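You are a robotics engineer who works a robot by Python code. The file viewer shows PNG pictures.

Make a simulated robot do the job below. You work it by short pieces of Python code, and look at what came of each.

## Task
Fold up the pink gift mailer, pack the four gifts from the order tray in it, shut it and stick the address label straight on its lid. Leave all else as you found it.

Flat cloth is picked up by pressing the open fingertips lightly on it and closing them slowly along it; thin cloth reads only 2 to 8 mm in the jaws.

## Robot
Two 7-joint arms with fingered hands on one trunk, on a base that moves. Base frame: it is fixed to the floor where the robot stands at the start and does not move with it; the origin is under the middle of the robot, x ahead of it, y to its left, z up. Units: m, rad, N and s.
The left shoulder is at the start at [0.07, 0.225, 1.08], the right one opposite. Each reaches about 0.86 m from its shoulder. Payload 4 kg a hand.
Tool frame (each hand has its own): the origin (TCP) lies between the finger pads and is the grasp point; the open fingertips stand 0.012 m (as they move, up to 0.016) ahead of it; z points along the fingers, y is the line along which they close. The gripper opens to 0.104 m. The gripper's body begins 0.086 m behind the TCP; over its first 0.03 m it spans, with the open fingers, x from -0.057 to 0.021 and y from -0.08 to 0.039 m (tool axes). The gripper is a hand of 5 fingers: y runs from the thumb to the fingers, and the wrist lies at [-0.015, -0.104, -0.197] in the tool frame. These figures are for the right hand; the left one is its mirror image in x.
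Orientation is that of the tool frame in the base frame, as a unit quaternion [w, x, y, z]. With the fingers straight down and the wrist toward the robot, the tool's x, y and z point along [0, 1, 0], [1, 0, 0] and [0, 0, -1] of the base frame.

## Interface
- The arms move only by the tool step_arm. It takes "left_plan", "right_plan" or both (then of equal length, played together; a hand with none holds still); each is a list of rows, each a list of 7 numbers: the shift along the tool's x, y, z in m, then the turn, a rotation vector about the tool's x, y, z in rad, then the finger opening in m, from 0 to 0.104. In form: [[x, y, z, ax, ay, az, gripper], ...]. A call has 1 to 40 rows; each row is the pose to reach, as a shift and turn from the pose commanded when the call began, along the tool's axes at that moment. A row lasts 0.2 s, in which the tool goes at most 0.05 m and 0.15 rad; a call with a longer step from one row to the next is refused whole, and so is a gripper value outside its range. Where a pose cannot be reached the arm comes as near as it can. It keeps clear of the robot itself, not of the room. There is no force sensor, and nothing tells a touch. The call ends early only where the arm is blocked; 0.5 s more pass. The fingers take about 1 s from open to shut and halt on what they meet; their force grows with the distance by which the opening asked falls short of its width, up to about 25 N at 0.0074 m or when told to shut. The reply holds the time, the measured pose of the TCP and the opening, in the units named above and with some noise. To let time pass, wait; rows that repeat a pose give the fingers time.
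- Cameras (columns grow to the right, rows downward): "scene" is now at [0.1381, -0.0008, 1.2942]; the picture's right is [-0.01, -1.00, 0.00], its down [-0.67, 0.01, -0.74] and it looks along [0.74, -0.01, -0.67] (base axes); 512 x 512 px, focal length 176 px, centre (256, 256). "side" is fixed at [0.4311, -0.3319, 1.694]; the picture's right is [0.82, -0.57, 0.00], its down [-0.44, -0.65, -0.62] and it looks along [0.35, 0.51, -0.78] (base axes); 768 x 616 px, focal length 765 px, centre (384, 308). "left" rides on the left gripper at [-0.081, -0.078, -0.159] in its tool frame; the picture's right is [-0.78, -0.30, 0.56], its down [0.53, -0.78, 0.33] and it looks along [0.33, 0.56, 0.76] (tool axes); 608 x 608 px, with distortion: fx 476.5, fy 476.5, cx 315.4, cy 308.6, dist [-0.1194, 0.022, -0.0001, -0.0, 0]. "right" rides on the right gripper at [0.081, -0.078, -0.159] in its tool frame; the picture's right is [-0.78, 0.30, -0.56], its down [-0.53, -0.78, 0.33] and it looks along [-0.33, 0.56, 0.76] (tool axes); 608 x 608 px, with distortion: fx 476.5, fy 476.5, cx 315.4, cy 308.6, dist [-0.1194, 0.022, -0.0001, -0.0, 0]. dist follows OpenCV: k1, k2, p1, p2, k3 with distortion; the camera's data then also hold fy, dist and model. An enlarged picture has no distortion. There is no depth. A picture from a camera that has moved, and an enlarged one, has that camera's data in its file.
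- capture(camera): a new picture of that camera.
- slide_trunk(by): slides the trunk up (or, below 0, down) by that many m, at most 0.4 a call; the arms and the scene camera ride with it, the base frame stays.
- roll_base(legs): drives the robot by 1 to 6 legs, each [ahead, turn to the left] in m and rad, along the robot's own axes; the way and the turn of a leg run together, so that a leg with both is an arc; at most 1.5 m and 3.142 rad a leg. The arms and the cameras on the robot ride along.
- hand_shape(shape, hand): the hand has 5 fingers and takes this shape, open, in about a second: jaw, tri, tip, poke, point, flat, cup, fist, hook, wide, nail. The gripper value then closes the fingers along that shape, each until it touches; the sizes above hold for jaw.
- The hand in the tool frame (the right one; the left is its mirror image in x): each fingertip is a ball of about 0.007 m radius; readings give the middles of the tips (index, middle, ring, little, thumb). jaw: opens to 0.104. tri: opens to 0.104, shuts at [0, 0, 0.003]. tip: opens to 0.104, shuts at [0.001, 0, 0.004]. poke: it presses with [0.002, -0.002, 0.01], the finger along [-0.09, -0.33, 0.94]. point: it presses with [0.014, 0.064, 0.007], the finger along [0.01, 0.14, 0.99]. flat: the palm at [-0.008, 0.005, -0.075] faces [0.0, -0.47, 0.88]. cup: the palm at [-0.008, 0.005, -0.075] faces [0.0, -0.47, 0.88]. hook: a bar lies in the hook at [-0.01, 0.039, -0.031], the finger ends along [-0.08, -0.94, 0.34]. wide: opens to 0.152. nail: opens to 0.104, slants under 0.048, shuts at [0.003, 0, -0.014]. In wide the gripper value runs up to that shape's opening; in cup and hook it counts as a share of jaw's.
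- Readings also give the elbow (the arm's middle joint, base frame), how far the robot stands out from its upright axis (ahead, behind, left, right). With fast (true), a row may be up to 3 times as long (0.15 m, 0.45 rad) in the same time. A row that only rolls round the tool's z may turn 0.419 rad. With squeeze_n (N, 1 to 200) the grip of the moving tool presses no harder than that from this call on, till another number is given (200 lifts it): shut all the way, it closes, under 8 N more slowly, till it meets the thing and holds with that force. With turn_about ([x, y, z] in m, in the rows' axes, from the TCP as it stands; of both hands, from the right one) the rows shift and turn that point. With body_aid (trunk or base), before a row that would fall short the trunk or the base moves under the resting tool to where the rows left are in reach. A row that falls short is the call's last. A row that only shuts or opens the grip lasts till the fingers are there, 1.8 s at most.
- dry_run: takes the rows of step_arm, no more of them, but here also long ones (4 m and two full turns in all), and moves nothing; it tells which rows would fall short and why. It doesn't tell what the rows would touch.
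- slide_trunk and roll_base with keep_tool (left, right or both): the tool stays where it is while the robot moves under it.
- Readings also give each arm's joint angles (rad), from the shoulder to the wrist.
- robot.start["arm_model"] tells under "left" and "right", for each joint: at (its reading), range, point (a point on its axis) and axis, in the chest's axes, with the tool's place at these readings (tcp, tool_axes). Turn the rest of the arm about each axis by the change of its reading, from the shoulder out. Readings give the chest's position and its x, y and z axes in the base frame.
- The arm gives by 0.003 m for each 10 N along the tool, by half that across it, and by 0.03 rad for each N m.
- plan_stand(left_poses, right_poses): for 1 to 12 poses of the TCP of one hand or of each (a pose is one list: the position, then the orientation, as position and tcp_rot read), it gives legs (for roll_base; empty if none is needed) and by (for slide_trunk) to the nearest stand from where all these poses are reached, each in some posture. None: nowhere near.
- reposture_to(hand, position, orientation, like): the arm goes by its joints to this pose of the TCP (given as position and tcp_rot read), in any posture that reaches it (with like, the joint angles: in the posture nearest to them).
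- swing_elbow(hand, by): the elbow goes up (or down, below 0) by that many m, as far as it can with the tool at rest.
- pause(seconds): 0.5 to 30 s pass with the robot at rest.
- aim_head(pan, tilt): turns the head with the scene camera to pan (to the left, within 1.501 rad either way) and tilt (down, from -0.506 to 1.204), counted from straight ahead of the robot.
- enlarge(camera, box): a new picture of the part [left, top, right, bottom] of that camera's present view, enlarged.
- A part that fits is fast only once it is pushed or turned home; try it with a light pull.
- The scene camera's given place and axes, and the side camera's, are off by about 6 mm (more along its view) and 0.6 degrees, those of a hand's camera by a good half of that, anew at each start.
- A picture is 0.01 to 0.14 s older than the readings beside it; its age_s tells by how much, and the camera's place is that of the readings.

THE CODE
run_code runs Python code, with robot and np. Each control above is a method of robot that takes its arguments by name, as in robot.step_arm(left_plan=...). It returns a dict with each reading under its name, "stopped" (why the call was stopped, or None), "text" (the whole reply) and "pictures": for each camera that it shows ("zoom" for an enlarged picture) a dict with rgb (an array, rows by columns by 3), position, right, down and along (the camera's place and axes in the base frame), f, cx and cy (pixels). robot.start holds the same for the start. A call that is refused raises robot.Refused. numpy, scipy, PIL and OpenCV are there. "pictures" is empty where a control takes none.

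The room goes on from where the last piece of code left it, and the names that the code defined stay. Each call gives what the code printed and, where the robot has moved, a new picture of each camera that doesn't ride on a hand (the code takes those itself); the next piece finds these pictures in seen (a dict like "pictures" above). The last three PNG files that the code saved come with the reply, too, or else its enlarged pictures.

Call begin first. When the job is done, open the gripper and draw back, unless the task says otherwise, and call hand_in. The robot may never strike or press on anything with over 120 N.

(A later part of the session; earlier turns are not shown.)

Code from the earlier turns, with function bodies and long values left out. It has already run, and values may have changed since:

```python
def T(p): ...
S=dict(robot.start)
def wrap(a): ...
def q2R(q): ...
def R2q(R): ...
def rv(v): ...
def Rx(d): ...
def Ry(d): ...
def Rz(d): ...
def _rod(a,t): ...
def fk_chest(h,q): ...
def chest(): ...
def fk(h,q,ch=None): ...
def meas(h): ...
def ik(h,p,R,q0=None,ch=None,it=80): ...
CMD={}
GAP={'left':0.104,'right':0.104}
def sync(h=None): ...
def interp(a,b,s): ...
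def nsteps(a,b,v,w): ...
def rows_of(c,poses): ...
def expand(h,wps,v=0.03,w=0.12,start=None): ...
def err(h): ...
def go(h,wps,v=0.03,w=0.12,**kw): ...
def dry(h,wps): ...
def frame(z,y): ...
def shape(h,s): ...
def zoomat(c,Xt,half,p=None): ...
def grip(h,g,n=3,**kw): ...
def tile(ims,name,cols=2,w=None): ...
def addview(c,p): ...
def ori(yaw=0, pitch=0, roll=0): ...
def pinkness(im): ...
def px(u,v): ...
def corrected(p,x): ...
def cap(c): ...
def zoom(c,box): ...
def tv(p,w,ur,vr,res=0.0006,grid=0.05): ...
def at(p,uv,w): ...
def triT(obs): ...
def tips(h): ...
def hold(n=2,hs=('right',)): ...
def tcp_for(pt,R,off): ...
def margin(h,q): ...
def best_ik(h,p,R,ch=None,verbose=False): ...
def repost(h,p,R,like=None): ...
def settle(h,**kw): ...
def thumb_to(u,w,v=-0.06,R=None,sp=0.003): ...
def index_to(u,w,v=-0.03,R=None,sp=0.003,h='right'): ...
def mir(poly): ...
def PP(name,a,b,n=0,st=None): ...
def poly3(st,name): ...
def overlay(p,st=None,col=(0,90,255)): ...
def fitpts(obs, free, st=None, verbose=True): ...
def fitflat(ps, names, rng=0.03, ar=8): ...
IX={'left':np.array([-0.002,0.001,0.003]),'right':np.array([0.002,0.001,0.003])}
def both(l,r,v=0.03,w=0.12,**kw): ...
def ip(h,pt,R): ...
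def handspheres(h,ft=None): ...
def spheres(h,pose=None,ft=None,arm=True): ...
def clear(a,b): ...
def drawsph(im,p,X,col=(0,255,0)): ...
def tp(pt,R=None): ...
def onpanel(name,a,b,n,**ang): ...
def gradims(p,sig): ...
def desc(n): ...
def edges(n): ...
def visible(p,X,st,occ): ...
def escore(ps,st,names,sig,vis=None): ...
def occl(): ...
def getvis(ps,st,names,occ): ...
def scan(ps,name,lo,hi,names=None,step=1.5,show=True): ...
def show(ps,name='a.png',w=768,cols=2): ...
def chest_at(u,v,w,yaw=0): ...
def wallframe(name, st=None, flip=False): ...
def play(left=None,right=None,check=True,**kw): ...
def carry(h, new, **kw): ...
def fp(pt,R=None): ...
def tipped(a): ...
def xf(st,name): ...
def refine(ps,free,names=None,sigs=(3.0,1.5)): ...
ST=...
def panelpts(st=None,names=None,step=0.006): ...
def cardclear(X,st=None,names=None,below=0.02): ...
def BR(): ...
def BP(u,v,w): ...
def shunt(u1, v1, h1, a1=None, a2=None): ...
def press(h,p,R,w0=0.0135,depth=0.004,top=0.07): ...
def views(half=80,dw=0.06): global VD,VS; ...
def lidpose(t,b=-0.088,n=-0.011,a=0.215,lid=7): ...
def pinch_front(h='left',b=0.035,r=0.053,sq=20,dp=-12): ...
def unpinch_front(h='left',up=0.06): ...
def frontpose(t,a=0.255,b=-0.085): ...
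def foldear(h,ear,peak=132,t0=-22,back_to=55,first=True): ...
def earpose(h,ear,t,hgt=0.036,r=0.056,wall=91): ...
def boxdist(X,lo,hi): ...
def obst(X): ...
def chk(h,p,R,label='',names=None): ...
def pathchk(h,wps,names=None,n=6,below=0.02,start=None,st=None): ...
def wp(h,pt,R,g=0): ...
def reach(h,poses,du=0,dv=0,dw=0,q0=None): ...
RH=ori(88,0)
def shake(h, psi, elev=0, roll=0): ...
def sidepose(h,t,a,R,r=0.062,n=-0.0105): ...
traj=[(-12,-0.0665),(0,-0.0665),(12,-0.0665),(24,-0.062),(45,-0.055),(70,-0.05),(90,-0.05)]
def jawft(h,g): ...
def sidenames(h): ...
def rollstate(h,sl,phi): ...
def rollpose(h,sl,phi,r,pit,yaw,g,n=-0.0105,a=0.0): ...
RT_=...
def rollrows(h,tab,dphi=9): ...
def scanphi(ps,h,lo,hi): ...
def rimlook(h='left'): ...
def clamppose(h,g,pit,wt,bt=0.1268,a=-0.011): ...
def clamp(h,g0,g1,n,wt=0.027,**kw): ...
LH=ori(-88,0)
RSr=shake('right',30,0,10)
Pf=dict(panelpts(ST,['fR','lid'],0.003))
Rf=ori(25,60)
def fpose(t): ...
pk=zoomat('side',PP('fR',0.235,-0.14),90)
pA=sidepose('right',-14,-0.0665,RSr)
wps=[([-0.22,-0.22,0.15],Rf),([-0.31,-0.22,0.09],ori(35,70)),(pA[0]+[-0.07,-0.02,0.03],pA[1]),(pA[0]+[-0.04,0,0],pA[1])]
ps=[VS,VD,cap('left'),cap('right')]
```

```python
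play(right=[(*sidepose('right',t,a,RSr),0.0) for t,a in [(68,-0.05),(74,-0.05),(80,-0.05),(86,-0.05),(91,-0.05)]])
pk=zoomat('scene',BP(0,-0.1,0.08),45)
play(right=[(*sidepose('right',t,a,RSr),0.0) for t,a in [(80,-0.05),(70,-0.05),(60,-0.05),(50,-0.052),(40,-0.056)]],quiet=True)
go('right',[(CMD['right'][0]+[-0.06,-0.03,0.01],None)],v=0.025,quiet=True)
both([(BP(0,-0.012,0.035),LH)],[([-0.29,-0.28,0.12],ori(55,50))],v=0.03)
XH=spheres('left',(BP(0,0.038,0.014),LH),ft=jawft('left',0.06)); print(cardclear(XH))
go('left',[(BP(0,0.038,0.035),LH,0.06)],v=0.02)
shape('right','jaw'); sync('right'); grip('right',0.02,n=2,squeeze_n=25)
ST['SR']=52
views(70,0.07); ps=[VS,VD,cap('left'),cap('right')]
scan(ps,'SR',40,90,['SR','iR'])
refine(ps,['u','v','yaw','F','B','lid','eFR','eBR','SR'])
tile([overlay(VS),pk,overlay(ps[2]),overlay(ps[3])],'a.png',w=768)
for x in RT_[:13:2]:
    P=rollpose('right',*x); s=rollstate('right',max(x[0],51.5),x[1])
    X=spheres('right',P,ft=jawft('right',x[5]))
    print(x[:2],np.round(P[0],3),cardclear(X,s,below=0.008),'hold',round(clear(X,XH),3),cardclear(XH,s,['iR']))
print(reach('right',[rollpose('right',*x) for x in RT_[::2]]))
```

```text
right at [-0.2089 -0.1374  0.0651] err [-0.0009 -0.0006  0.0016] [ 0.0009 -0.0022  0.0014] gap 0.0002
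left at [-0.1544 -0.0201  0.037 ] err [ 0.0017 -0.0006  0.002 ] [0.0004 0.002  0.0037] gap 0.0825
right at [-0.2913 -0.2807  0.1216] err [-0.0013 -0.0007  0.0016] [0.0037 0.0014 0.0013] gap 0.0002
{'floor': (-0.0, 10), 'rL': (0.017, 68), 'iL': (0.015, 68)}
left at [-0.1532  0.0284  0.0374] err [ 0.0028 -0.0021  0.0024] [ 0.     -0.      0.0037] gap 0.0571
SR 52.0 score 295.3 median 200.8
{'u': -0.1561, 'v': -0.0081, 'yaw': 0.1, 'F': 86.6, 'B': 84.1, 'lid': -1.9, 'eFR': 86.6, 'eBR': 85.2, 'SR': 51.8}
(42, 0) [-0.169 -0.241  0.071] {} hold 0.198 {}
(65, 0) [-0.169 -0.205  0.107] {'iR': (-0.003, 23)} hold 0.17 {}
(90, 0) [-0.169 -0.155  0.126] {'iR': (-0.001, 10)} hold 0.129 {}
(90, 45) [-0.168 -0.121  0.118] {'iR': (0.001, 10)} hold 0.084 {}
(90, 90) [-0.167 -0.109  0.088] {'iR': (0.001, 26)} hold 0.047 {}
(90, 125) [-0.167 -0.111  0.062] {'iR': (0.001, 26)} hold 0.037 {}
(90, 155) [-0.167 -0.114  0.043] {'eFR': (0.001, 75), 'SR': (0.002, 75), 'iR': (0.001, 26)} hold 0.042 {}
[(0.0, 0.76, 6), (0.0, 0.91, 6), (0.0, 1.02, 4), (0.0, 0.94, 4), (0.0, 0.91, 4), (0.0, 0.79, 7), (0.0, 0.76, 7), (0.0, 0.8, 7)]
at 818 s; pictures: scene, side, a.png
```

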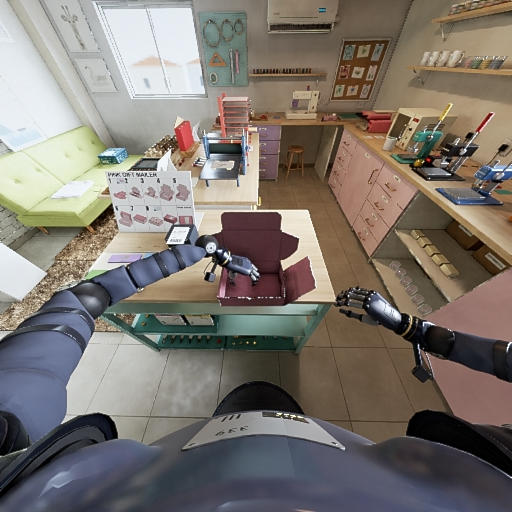

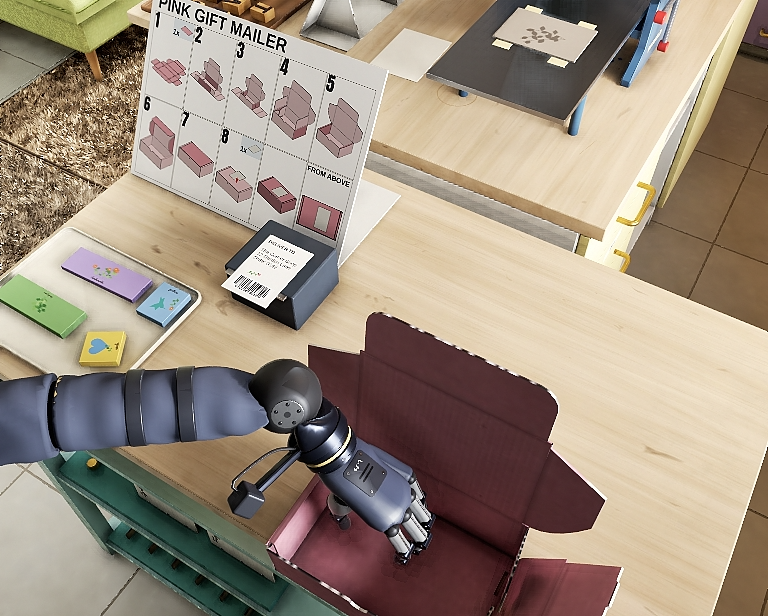

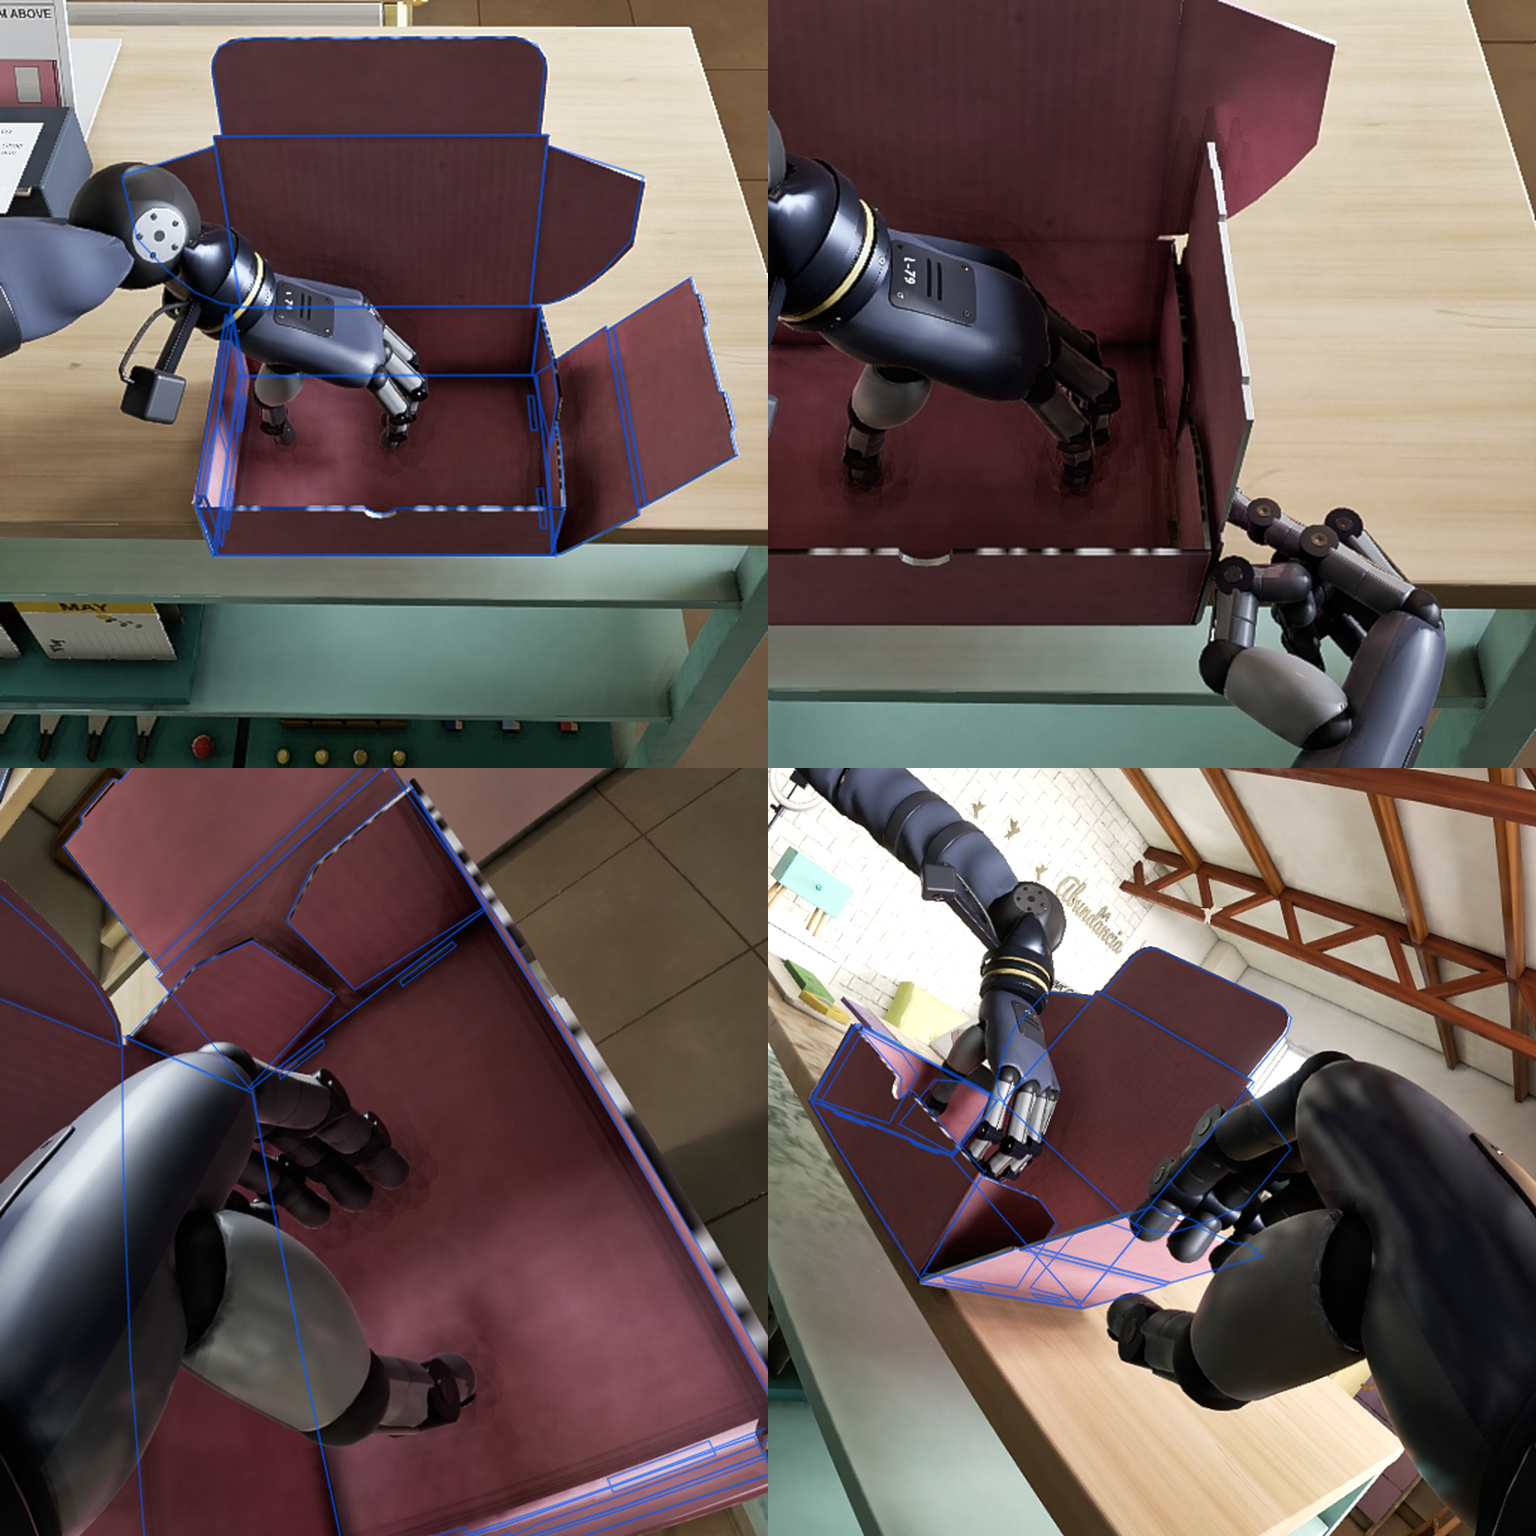

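```python
P0=rollpose('right',*RT_[0])
wps=[(P0[0]+[-0.07,-0.04,0.015],P0[1],0.02),(P0[0]+[0,-0.025,0.005],P0[1],0.02),P0]
pathchk('right',wps)
go('right',wps[:2],v=0.03); settle('right')
go('left',[(BP(0,0.038,0.017),LH)],v=0.01,quiet=True); go('left',[(BP(0,0.038,0.0075),LH)],v=0.003)
go('right',wps[2:],v=0.02)
play(right=rollrows('right',RT_[:10]))
play(right=rollrows('right',RT_[9:12],dphi=5)); hold(3,('right',))
print(S['right_finger_gap'])
ST.update(SR=90,rR=70,iR=70,eFR=90,eBR=90)
views(60,0.05); ps=[VS,VD,cap('left'),cap('right')]
scanphi(ps,'right',120,160)
refine(ps,['u','v','yaw','F','B','lid','SR','rR','iR'])
show(ps)
```

```text
right seg 0 {}
right seg 1 {}
right seg 2 {'iR': (0.015, np.float64(1.0), 23)}
right at [-0.1691 -0.2661  0.0775] err [-0.0001  0.0001  0.001 ] [-0.0019  0.0011  0.0019] gap 0.0207
right at [-0.1699 -0.2661  0.0753] err [-0.0009  0.0001 -0.0012] [-0.0027 -0.0013 -0.0018] gap 0.0207
left at [-0.1547  0.0259  0.0156] err [ 0.0015 -0.004   0.0081] [-0.0043 -0.0012  0.0056] gap 0.0593
right at [-0.1679 -0.2402  0.0709] err [ 0.001   0.0011 -0.0006] [-0.0033 -0.003  -0.0027] gap 0.0207
right at [-0.1651 -0.1094  0.0731] err [0.0018 0.001  0.0001] [0.0011 0.0017 0.0003] gap 0.0732
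right at [-0.1669 -0.1109  0.0523] err [-0.      0.0005 -0.0002] [ 0.0035 -0.0028 -0.0007] gap 0.0476
0.0495
phi 130.5 87.1 76.2
{'u': -0.1561, 'v': -0.009, 'yaw': -0.1, 'F': 87.0, 'B': 84.6, 'lid': -0.9, 'SR': 90.3, 'rR': 66.2, 'iR': 66.1}
at 832 s; pictures: scene, side, a.png
```

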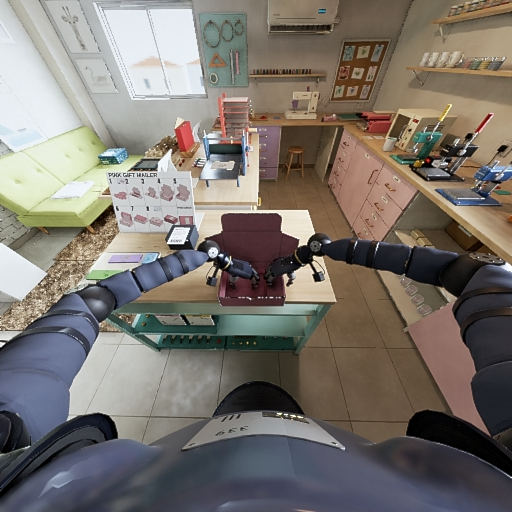

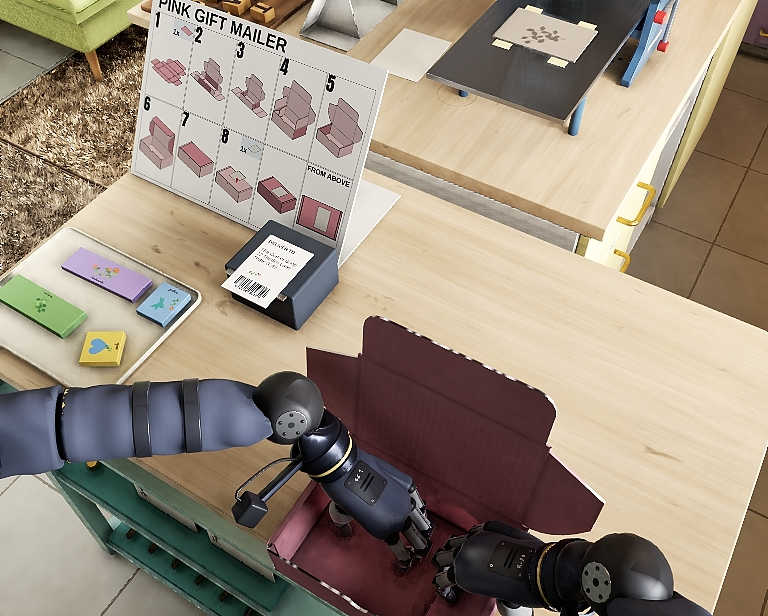

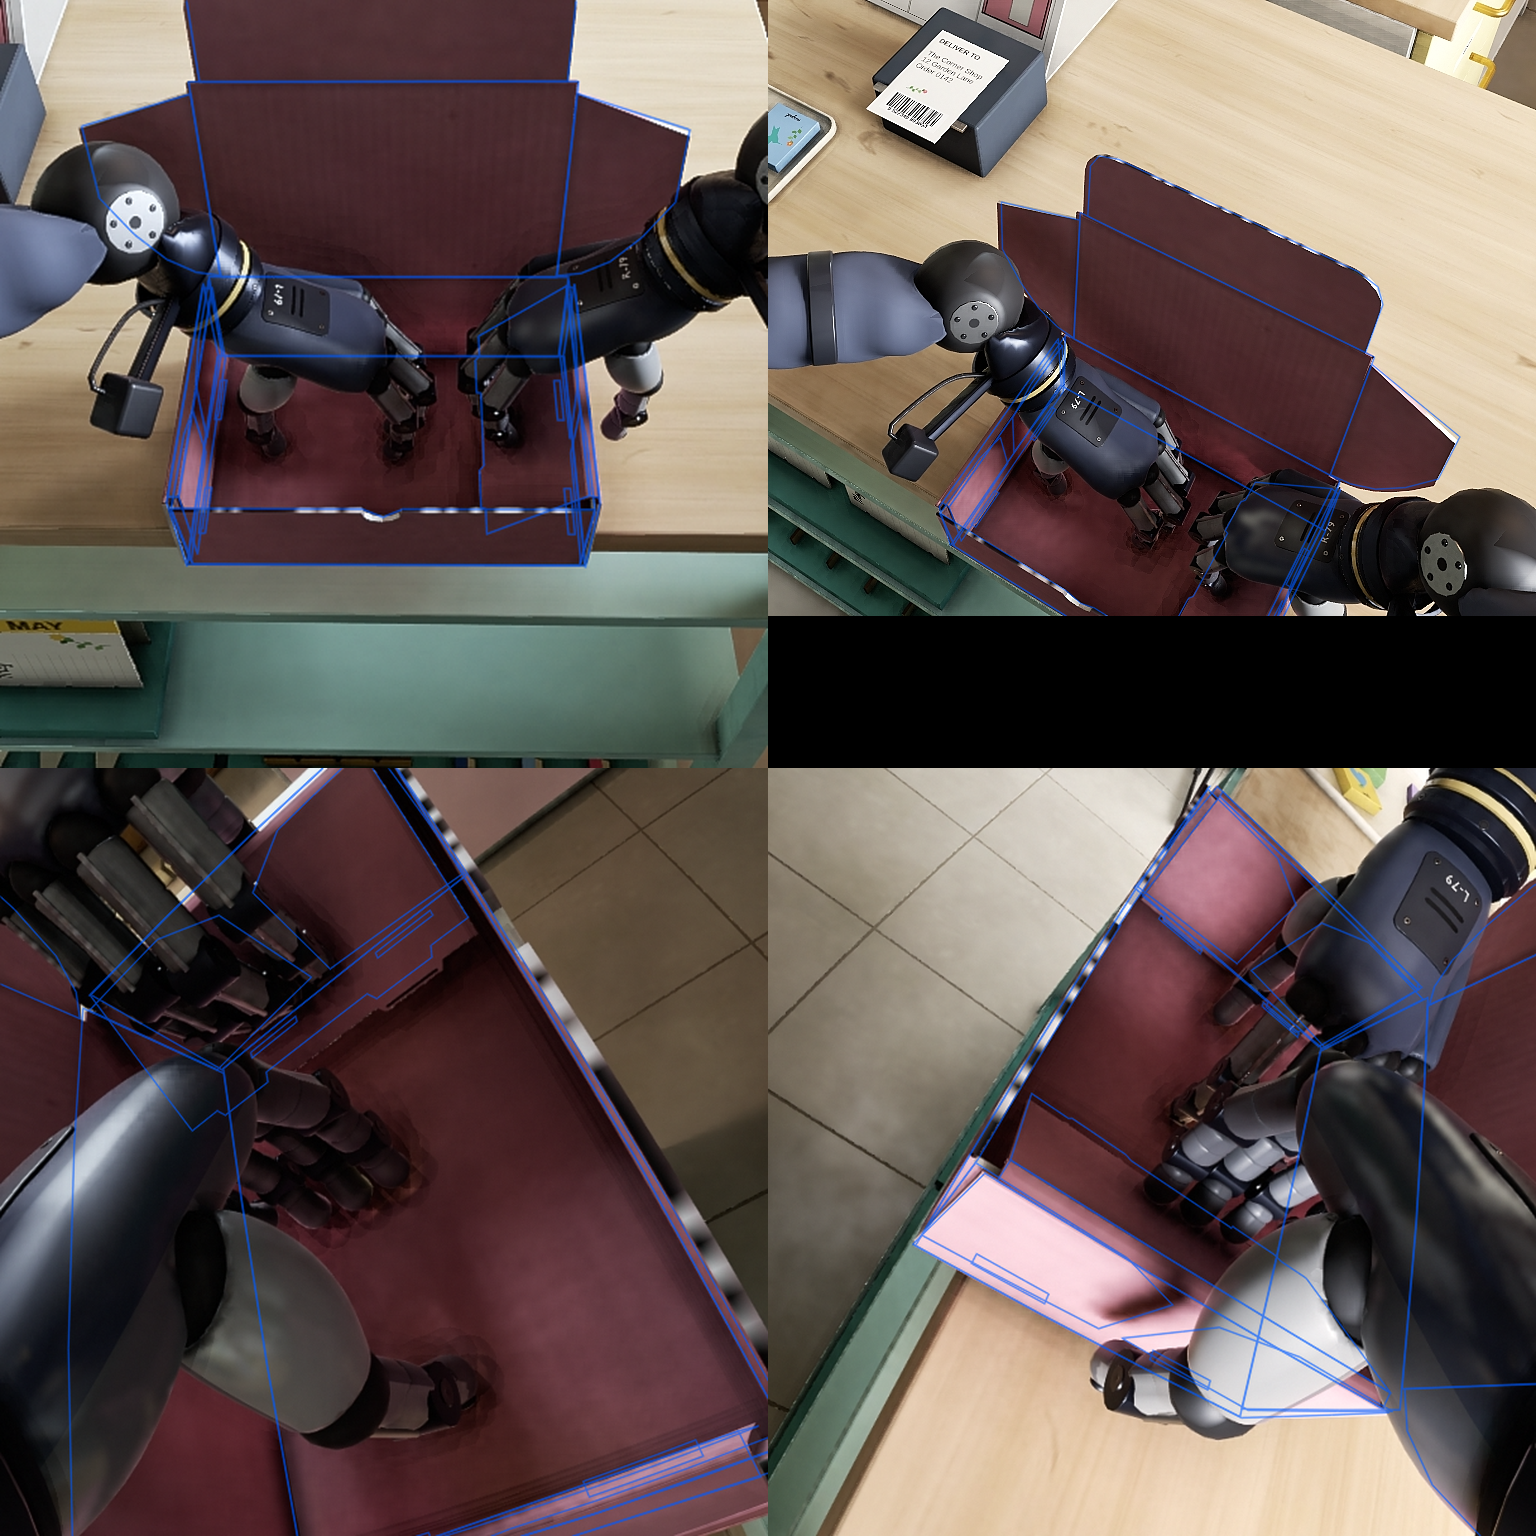

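```python
go('right',[clamppose('right',0.046,-7,0.027,bt=0.1278)],v=0.004,w=0.04); hold(3,('right',))
print(tips('right')[[1,4]]-BP(0,0,0)*[1,1,0],err('right'))
clamp('right',0.042,0.02,12,squeeze_n=25); hold(2,('right',))
print(S['right_finger_gap'],tips('right')[[1,4]]-BP(0,0,0)*[1,1,0],err('right'))
A1=rimlook('right')
clamp('right',0.017,0.004,7); hold(4,('right',))
print(S['right_finger_gap'],tips('right')[[1,4]]-BP(0,0,0)*[1,1,0],err('right'))
A2=rimlook('right') 
tile([A1[0],A1[2],A1[3],A2[0],A2[2],A2[3]],'a.png',w=600,cols=3)
```

```text
right at [-0.1661 -0.1065  0.0255] err [ 0.0012 -0.0007 -0.0007] [ 0.0047 -0.0035 -0.0031] gap 0.0464
[[ 0.0015 -0.0669  0.0177]
 [-0.0102 -0.1282  0.0257]] (array([ 0.0012, -0.0006, -0.0006]), array([ 0.0067, -0.0039, -0.0031]))
right at [-0.1672 -0.1169  0.0265] err [ 0.0002  0.0009 -0.0022] [0.0017 0.0012 0.0021] gap 0.0234
0.023 [[ 0.0007 -0.0887  0.0219]
 [-0.0119 -0.1244  0.0258]] (array([ 0.0001,  0.0008, -0.002 ]), array([-0.0002,  0.0016,  0.0021]))
right at [-0.1661 -0.1242  0.0277] err [ 0.0013  0.0016 -0.0019] [0.0009 0.001  0.0001] gap 0.0097
0.0104 [[-0.     -0.1038  0.0239]
 [-0.0104 -0.1238  0.0266]] (array([ 0.0012,  0.0014, -0.0019]), array([0.0009, 0.0011, 0.0021]))
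at 842 s; pictures: scene, side, a.png
```

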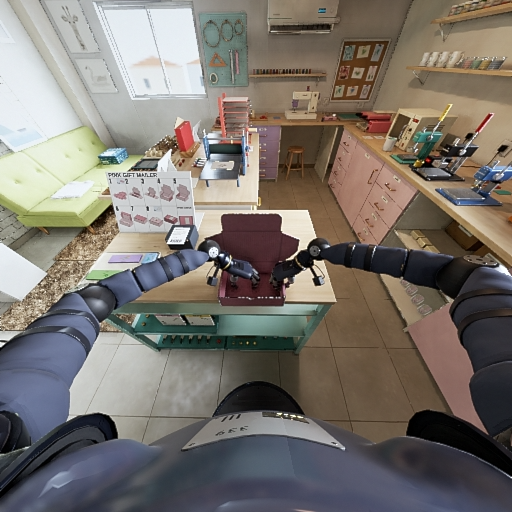

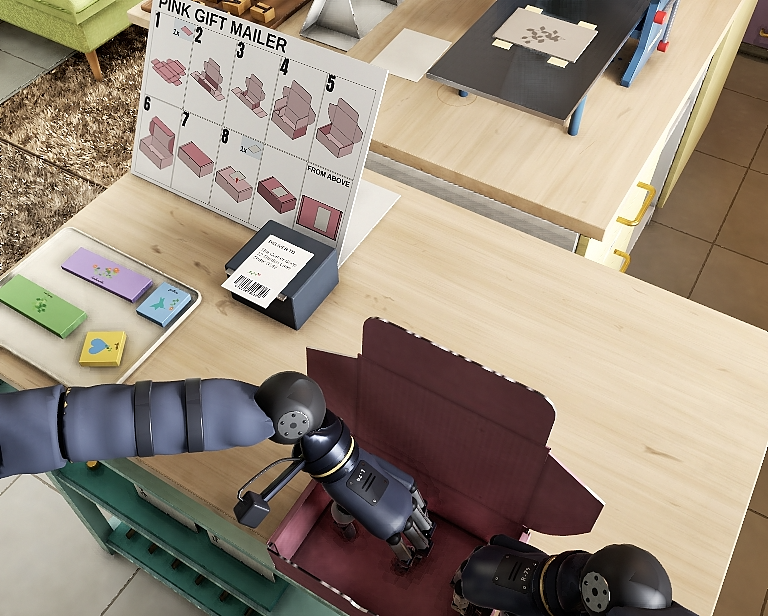

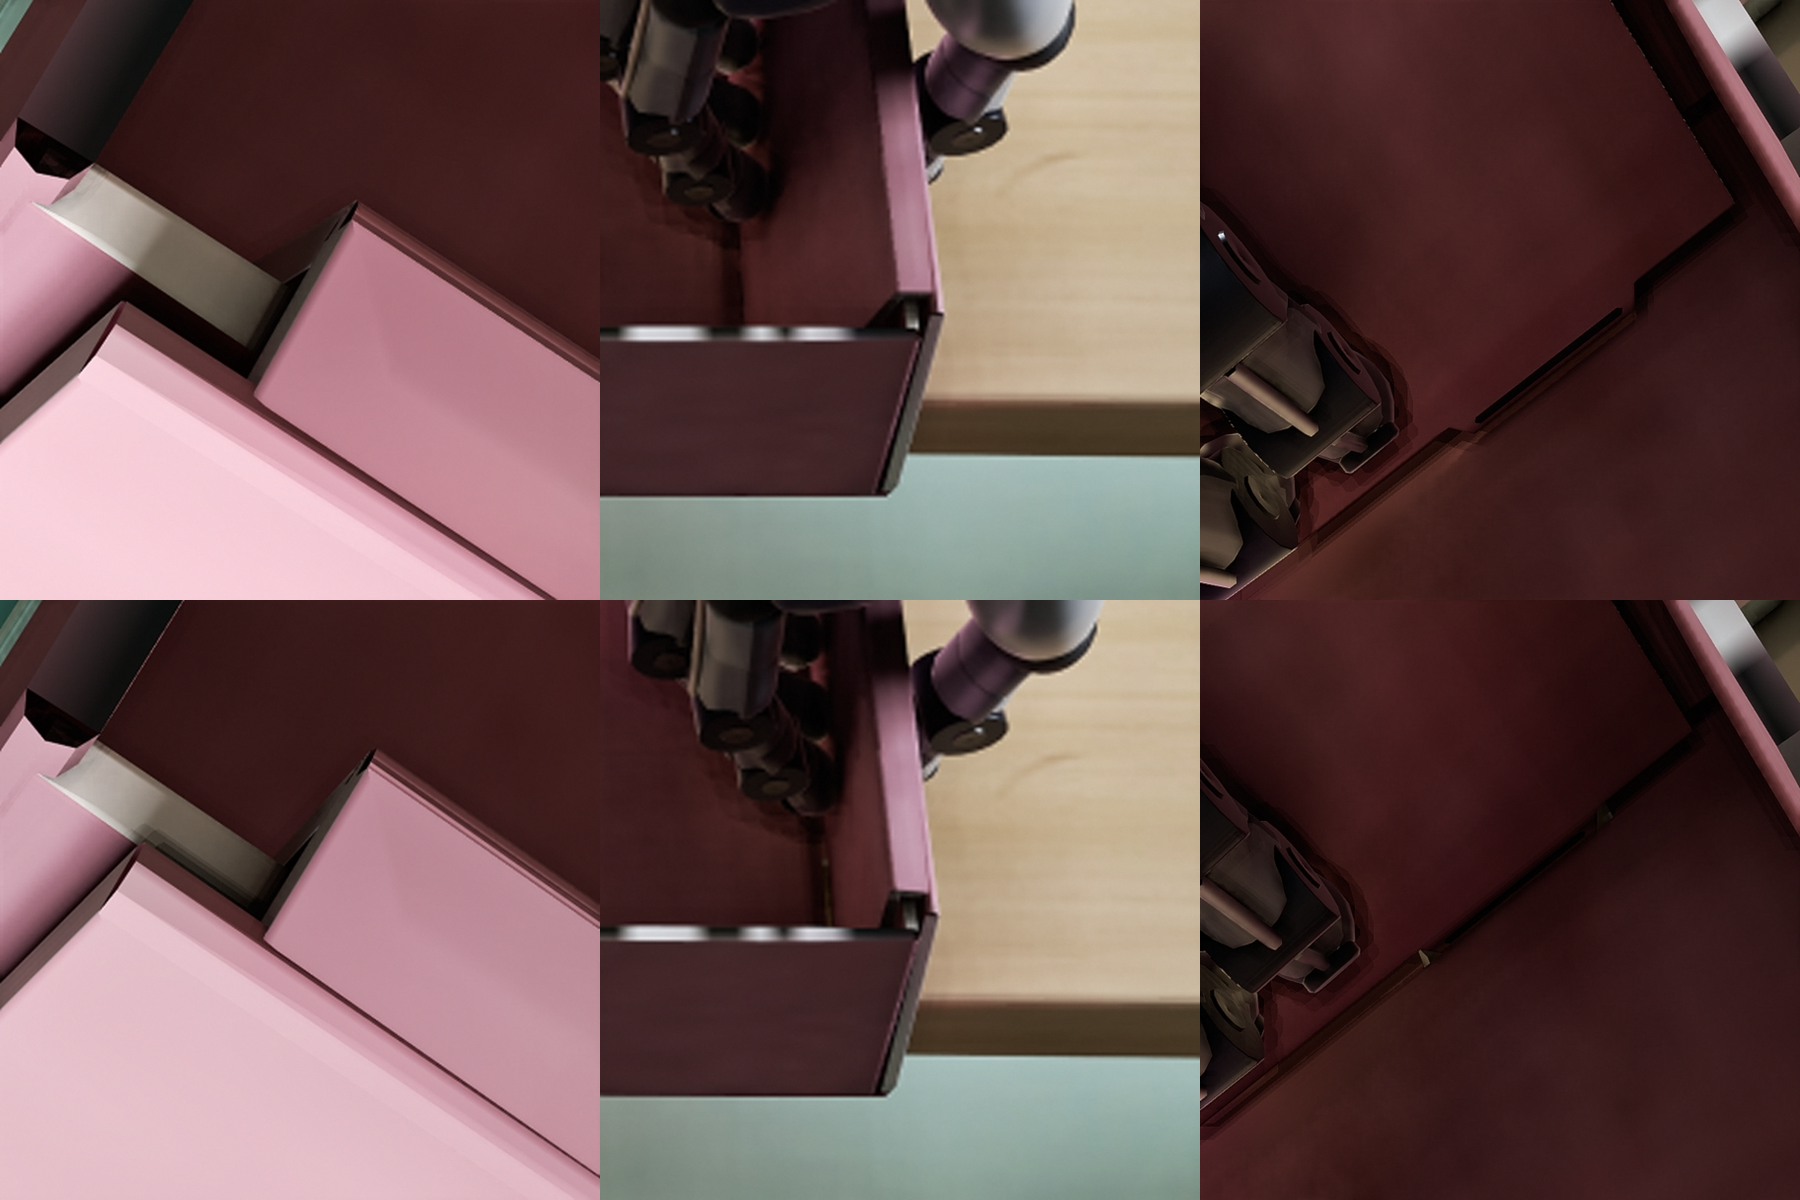

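```python
def bright(p,g=0.6):
    q=dict(p); q['rgb']=(255*(p['rgb']/255.)**g).astype(np.uint8); return q
play(right=[clamppose('right',0.003,p_,w_,bt=0.1232) for p_,w_ in zip(np.linspace(-2.5,-7,8),np.linspace(0.027,0.0212,8))]); hold(3,('right',))
print(S['right_finger_gap'],tips('right')[[1,4]]-BP(0,0,0)*[1,1,0],err('right'))
z0=bright(zoomat('left',BP(-0.04,-0.11,0.005),60))
p,R=clamppose('right',0.003,-7,0.024,bt=0.1232)[:2]
play(right=[(p,R,g) for g in (0.003,0.007,0.011,0.015,0.02,0.026,0.032,0.04,0.04,0.04)])
go('right',[(p+[0,-0.002,0.09],R,0.04)],v=0.02)
ST.update(SR=90,rR=90,iR=90,eFR=90,eBR=90)
views(60,0.05); ps=[VS,VD,cap('left'),cap('right')]
refine(ps,['u','v','yaw','F','B','lid','SR','SL'])
tile([z0,bright(zoomat('left',BP(-0.04,-0.11,0.005),60)),bright(zoomat('left',BP(0.04,-0.11,0.005),60)),bright(zoomat('right',BP(-0.04,0.11,0.005),50)),bright(zoomat('side',BP(0,0.11,0.005),50)),overlay(VS)],'a.png',w=600,cols=3)
```

```text
right at [-0.1649 -0.1227  0.0265] err [ 0.0025 -0.0001  0.0035] [ 0.0099  0.0016 -0.0015] gap 0.0082
0.0083 [[ 0.0031 -0.1038  0.0219]
 [-0.0089 -0.123   0.0253]] (array([ 0.0029, -0.0002,  0.0034]), array([ 0.0076,  0.0001, -0.0014]))
right at [-0.1671 -0.1235  0.0245] err [ 0.0003 -0.001  -0.0013] [ 0.0056  0.0003 -0.0053] gap 0.0383
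right at [-0.1671 -0.1217  0.1164] err [0.0003 0.0029 0.0006] [ 0.0056  0.0003 -0.0053] gap 0.0383
{'u': -0.1544, 'v': -0.0086, 'yaw': -0.1, 'F': 87.4, 'B': 85.4, 'lid': -1.0, 'SR': 90.4, 'SL': 89.4}
at 851 s; pictures: scene, side, a.png
```

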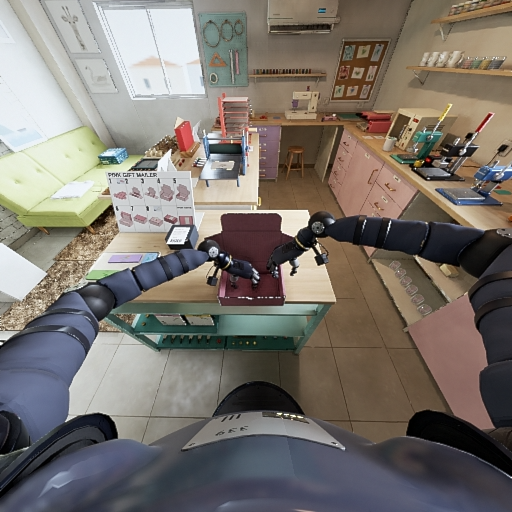

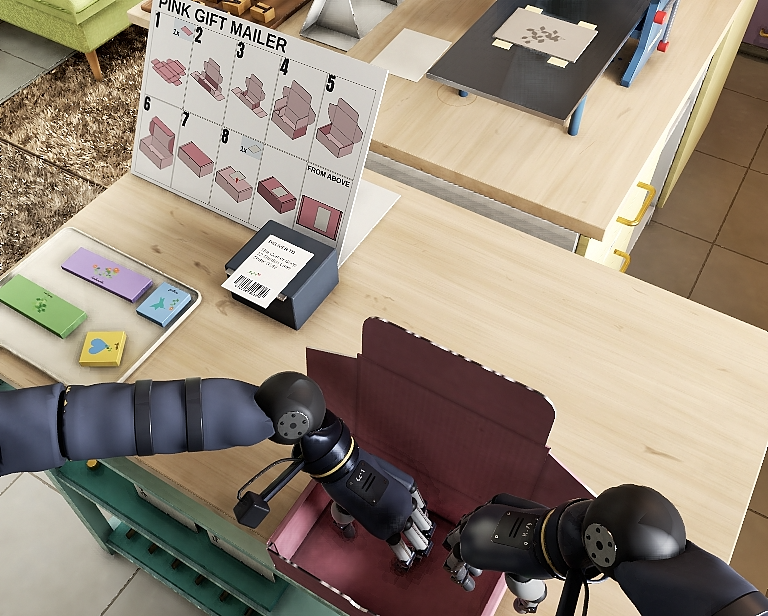

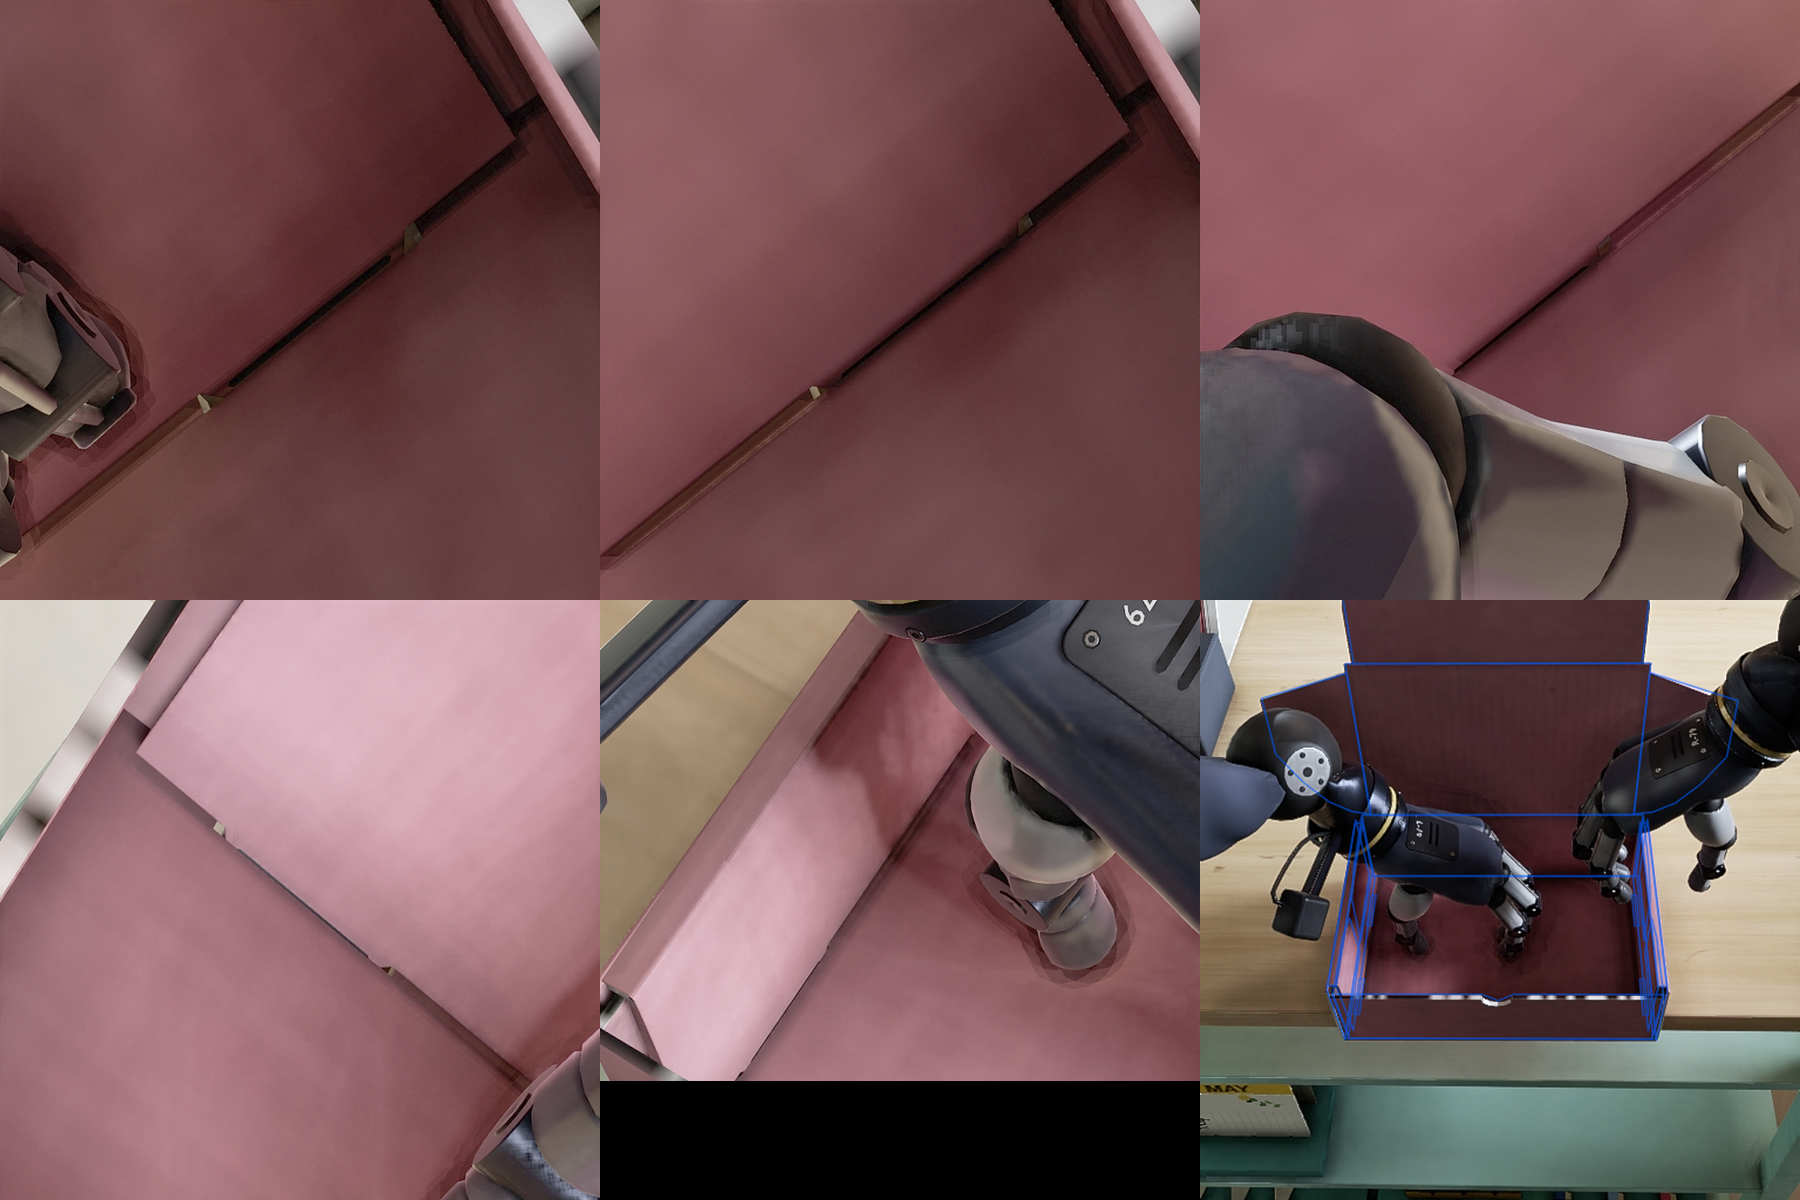

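```python
def tuckpose(t,lead,g,b=-0.05,r=0.048,**ang):
    s=dict(ST); s.update(ang); s['tuck']=t
    return (PP('tuck',0.3+r,b,-0.0015,st=s),BR()@ori(0,s['B']+s['lid']+t-90+lead),g)
XH=spheres('left')
TK=[(0,8),(10,18),(25,18),(45,10),(70,0),(95,-12)]
for t,l in TK:
    P=tuckpose(t,l,0); s=dict(ST); s['tuck']=t; X=spheres('right',P,ft=jawft('right',0.004))
    print(t,np.round(P[0],3),cardclear(X,s,below=0.02),round(clear(X,XH),3))
print(reach('right',[tuckpose(t,l,0) for t,l in TK],q0=best_ik('right',*tuckpose(0,8,0)[:2])[1]))
def flappose(h,t,a=0.218,r=0.049,pit=68):
    sg=1 if h=='left' else -1; f='fL' if h=='left' else 'fR'
    pt=onpanel(f,a,sg*(0.107+r),-0.0105,**{f:t})
    return (*ip(h,pt,BR()@ori(-sg*np.interp(t,[-25,20,90,135],[100,97,72,52]),pit)),0.0)
POKE={'right':np.array([[0.0023,0.0006,0.0029],[-0.0089,-0.003,-0.0466],[-0.0252,-0.0076,-0.0549],[-0.0379,-0.0087,-0.0611],[0.0059,-0.0026,-0.0409]])}
POKE['left']=POKE['right']*[-1,1,1]
for t in (-25,0,30,60,90,115,135):
    P=flappose('right',t); s=dict(ST); s.update(fR=max(t,3),tuck=65); X=spheres('right',P,ft=POKE['right'])
    print(t,np.round(P[0],3),cardclear(X,s,below=0.02),round(clear(X,XH),3),obst(X)['table'])
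for du in (0,0.05): print(reach('right',[flappose('right',t) for t in (-25,0,30,60,90,115,135)],du),reach('left',[flappose('left',t) for t in (-25,0,30,60,90,115,135)],du))
```

```text
0 [-0.052 -0.059  0.274] {'tuck': (0.001, 75)} 0.144
10 [-0.06  -0.059  0.275] {'tuck': (-0.001, 57)} 0.136
25 [-0.072 -0.059  0.272] {'tuck': (-0.001, 57)} 0.127
45 [-0.087 -0.059  0.265] {'tuck': (0.001, 57)} 0.108
70 [-0.1   -0.059  0.249] {'tuck': (0.001, 26)} 0.067
95 [-0.106 -0.059  0.229] {'tuck': (0.0, 26)} 0.048
[(0.0, 0.31, 6), (0.0, 0.4, 6), (0.0, 0.43, 6), (0.0, 0.43, 6), (0.0, 0.43, 6), (0.0, 0.4, 6)]
-25 [-0.033 -0.157  0.143] {} 0.167 0.085
0 [-0.053 -0.167  0.145] {'fR': (0.001, 7)} 0.167 0.09
30 [-0.079 -0.165  0.148] {'fR': (0.0, 10)} 0.157 0.093
60 [-0.101 -0.152  0.15 ] {'fR': (0.0, 10)} 0.14 0.091
90 [-0.113 -0.129  0.151] {'fR': (-0.0, 10)} 0.117 0.087
115 [-0.114 -0.107  0.151] {'fR': (0.0, 10)} 0.098 0.086
135 [-0.107 -0.092  0.15 ] {'fR': (0.0, 10)} 0.086 0.088
[(0.05, 0.21, 6), (0.031, 0.2, 6), (0.0, 0.27, 6), (0.0, 0.73, 6), (0.0, 1.06, 6), (0.0, 0.98, 4), (0.0, 0.89, 4)] [(0.066, 0.03, 4), (0.047, 0.03, 4), (0.014, 0.03, 4), (0.038, 0.03, 4), (0.079, 0.03, 4), (0.111, 0.03, 4), (0.131, 0.03, 4)]
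[(0.014, 0.03, 4), (0.011, 0.03, 4), (0.041, 0.03, 4), (0.086, 0.03, 3), (0.129, 0.03, 3), (0.152, 0.03, 4), (0.168, 0.03, 4)] [(0.023, 0.03, 6), (0.007, 0.03, 6), (0.0, 0.34, 6), (0.0, 0.7, 6), (0.0, 1.0, 6), (0.0, 0.86, 4), (0.0, 0.76, 4)]
at 851 s; pictures: none, as the robot has not moved
```

```python
P=tuckpose(0,6,0.045)
wps=[([-0.18,-0.14,0.22],ori(60,10),0.045),([-0.14,-0.09,0.33],ori(15,10),0.045),(P[0]+[0.004,0,0.055],P[1],0.045)]
pathchk('right',wps+[P])
go('right',wps,v=0.03); settle('right'); print(S['right_joint angles'])
views(70,0.13); ps=[VS,VD,cap('left'),cap('right')]
refine(ps,['u','v','yaw','B','lid','tuck'])
show(ps)
```

```text
right seg 0 {}
right seg 1 {}
right seg 2 {}
right seg 3 {'tuck': (0.017, np.float64(1.0), 57)}
right hand would fall short: row 10, 11, 12, 13, 14, 15, 16 (row 10: joint 5, 6, 7 at its end (1 is at the shoulder); short by 0.01 m and 0.07 rad; another posture of the arm reaches the last pose; with body_aid the robot looks for a place from which the rows are in reach)
Traceback (most recent call last):
  File "code129", line 4, in <module>
    go('right',wps,v=0.03); settle('right'); print(S['right_joint angles'])
    ~~^^^^^^^^^^^^^^^^^^^^
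  File "code10", line 91, in go
    def go(h,wps,v=0.03,w=0.12,**kw): return play(**{h:expand(h,wps,v,w)},**kw)
                                             ~~~~^^^^^^^^^^^^^^^^^^^^^^^^^^^^^^
  File "code39", line 13, in play
    print(t.split('\n')[0]); raise RuntimeError('dry run falls short; nothing moved')
                             ^^^^^^^^^^^^^^^^^^^^^^^^^^^^^^^^^^^^^^^^^^^^^^^^^^^^^^^^
RuntimeError: dry run falls short; nothing moved
at 851 s; pictures: scene, side
```

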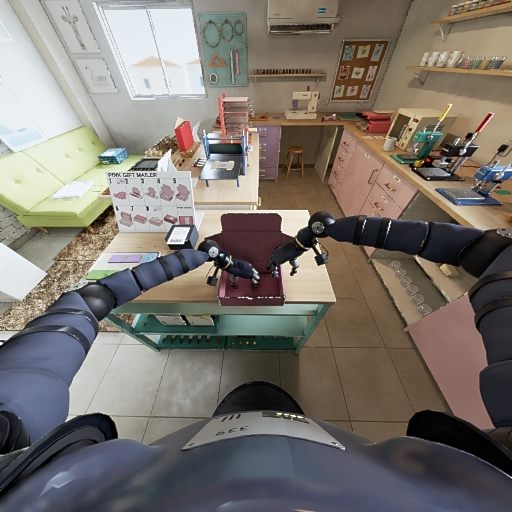

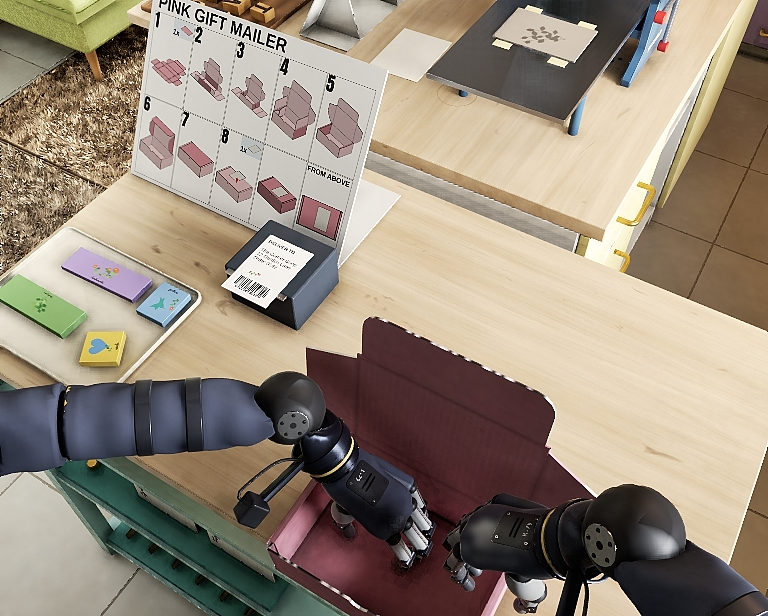

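```python
print(S['right_joint angles'],S['left_joint angles'],chest()[0])
best_ik('right',*tuckpose(0,8,0)[:2],verbose=True)
print('--'); best_ik('right',*tuckpose(95,-12,0)[:2],verbose=True)
print('--'); best_ik('right',*wps[2][:2],verbose=True)
print('--'); best_ik('right',np.array([-0.2,-0.2,0.28]),ori(20,35),verbose=True)
```

```text
[1.466, 0.688, -1.733, 1.679, -1.342, 0.918, 2.45] [0.99, 0.546, -1.344, 1.436, -1.566, 0.946, 2.278] [-0.6682 -0.0353  0.4244]
[ 1.0604  0.1077 -0.7202  1.6143  0.3262 -1.8284  0.7581] 9.4 [-0.3004 -0.2782  0.2769]
[ 1.1666  0.2091 -0.8858  1.6144  0.4985 -1.7663  0.9035] 8.5 [-0.2902 -0.3091  0.3081]
[ 0.8721 -0.2136 -0.3449  1.6142 -0.1483 -1.8639  0.3494] 12.1 [-0.3385 -0.1797  0.2326]
[ 1.2734  0.2812 -1.0405  1.6144  0.6374 -1.6942  1.0177] 8.0 [-0.284  -0.3307  0.3401]
[ 1.236   0.2587 -0.9873  1.6143  0.5919 -1.7202  0.9806] 8.1 [-0.2858 -0.324   0.3289]
[ 1.2263  0.2524 -0.9733  1.6143  0.5795 -1.7268  0.9704] 8.2 [-0.2863 -0.3221  0.326 ]
[ 0.8274 -0.3694 -0.1928  1.6142 -0.3496 -1.8216  0.1769] 19.3 [-0.3582 -0.1338  0.2318]
--
[-0.1426 -0.3689 -0.2928  1.8468  0.2683  0.2639 -0.7287] 22.6 [-0.6214 -0.1353  0.1191]
[-0.0047 -0.0625 -0.5396  1.8469 -1.958  -0.5141  1.704 ] 9.5 [-0.5802 -0.2283  0.0957]
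[-0.1431 -0.3705 -0.2916  1.8468  0.2603  0.2634 -0.7218] 22.8 [-0.6215 -0.1348  0.1194]
[ 0.1855  0.178  -0.8038  1.8472 -1.6365 -0.8309  1.5871] 8.4 [-0.5209 -0.3027  0.1054]
[ 0.062   0.0374 -0.6371  1.8469 -1.8083 -0.6353  1.6317] 9.0 [-0.5589 -0.2594  0.0959]
[ 0.6384  0.4149 -1.3526  1.8473 -1.2912 -1.3504  1.6492] 7.6 [-0.4059 -0.3723  0.1784]
[-0.1434 -0.3714 -0.291   1.8468  0.2562  0.2632 -0.7182] 22.9 [-0.6216 -0.1346  0.1195]
[-0.1392 -0.3585 -0.3003  1.8471 -2.8262 -0.2671  2.3723] 28.5 [-0.6206 -0.1383  0.1179]
--
[ 1.2059  0.0803 -0.6939  1.5266  0.4174 -1.9059  0.7418] 11.7 [-0.2817 -0.2694  0.3214]
[ 1.3088  0.1832 -0.8683  1.5266  0.6109 -1.8301  0.8818] 9.5 [-0.2756 -0.3007  0.3525]
[ 1.0339 -0.2374 -0.3016  1.5266 -0.114  -1.9646  0.3365] 18.2 [-0.3124 -0.1726  0.2778]
[ 1.4023  0.2499 -1.0137  1.5266  0.7506 -1.7546  0.9773] 8.5 [-0.2737 -0.3207  0.3809]
[ 1.372   0.2306 -0.9674  1.5266  0.7081 -1.7795  0.9489] 8.7 [-0.274  -0.315   0.3717]
[ 1.345   0.2116 -0.9257  1.5266  0.6682 -1.8013  0.9217] 9.0 [-0.2746 -0.3093  0.3635]
[ 1.0016 -0.3687 -0.1617  1.5266 -0.3115 -1.9345  0.1858] 23.1 [-0.3281 -0.1342  0.2761]
--
at 851 s; pictures: none, as the robot has not moved
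```

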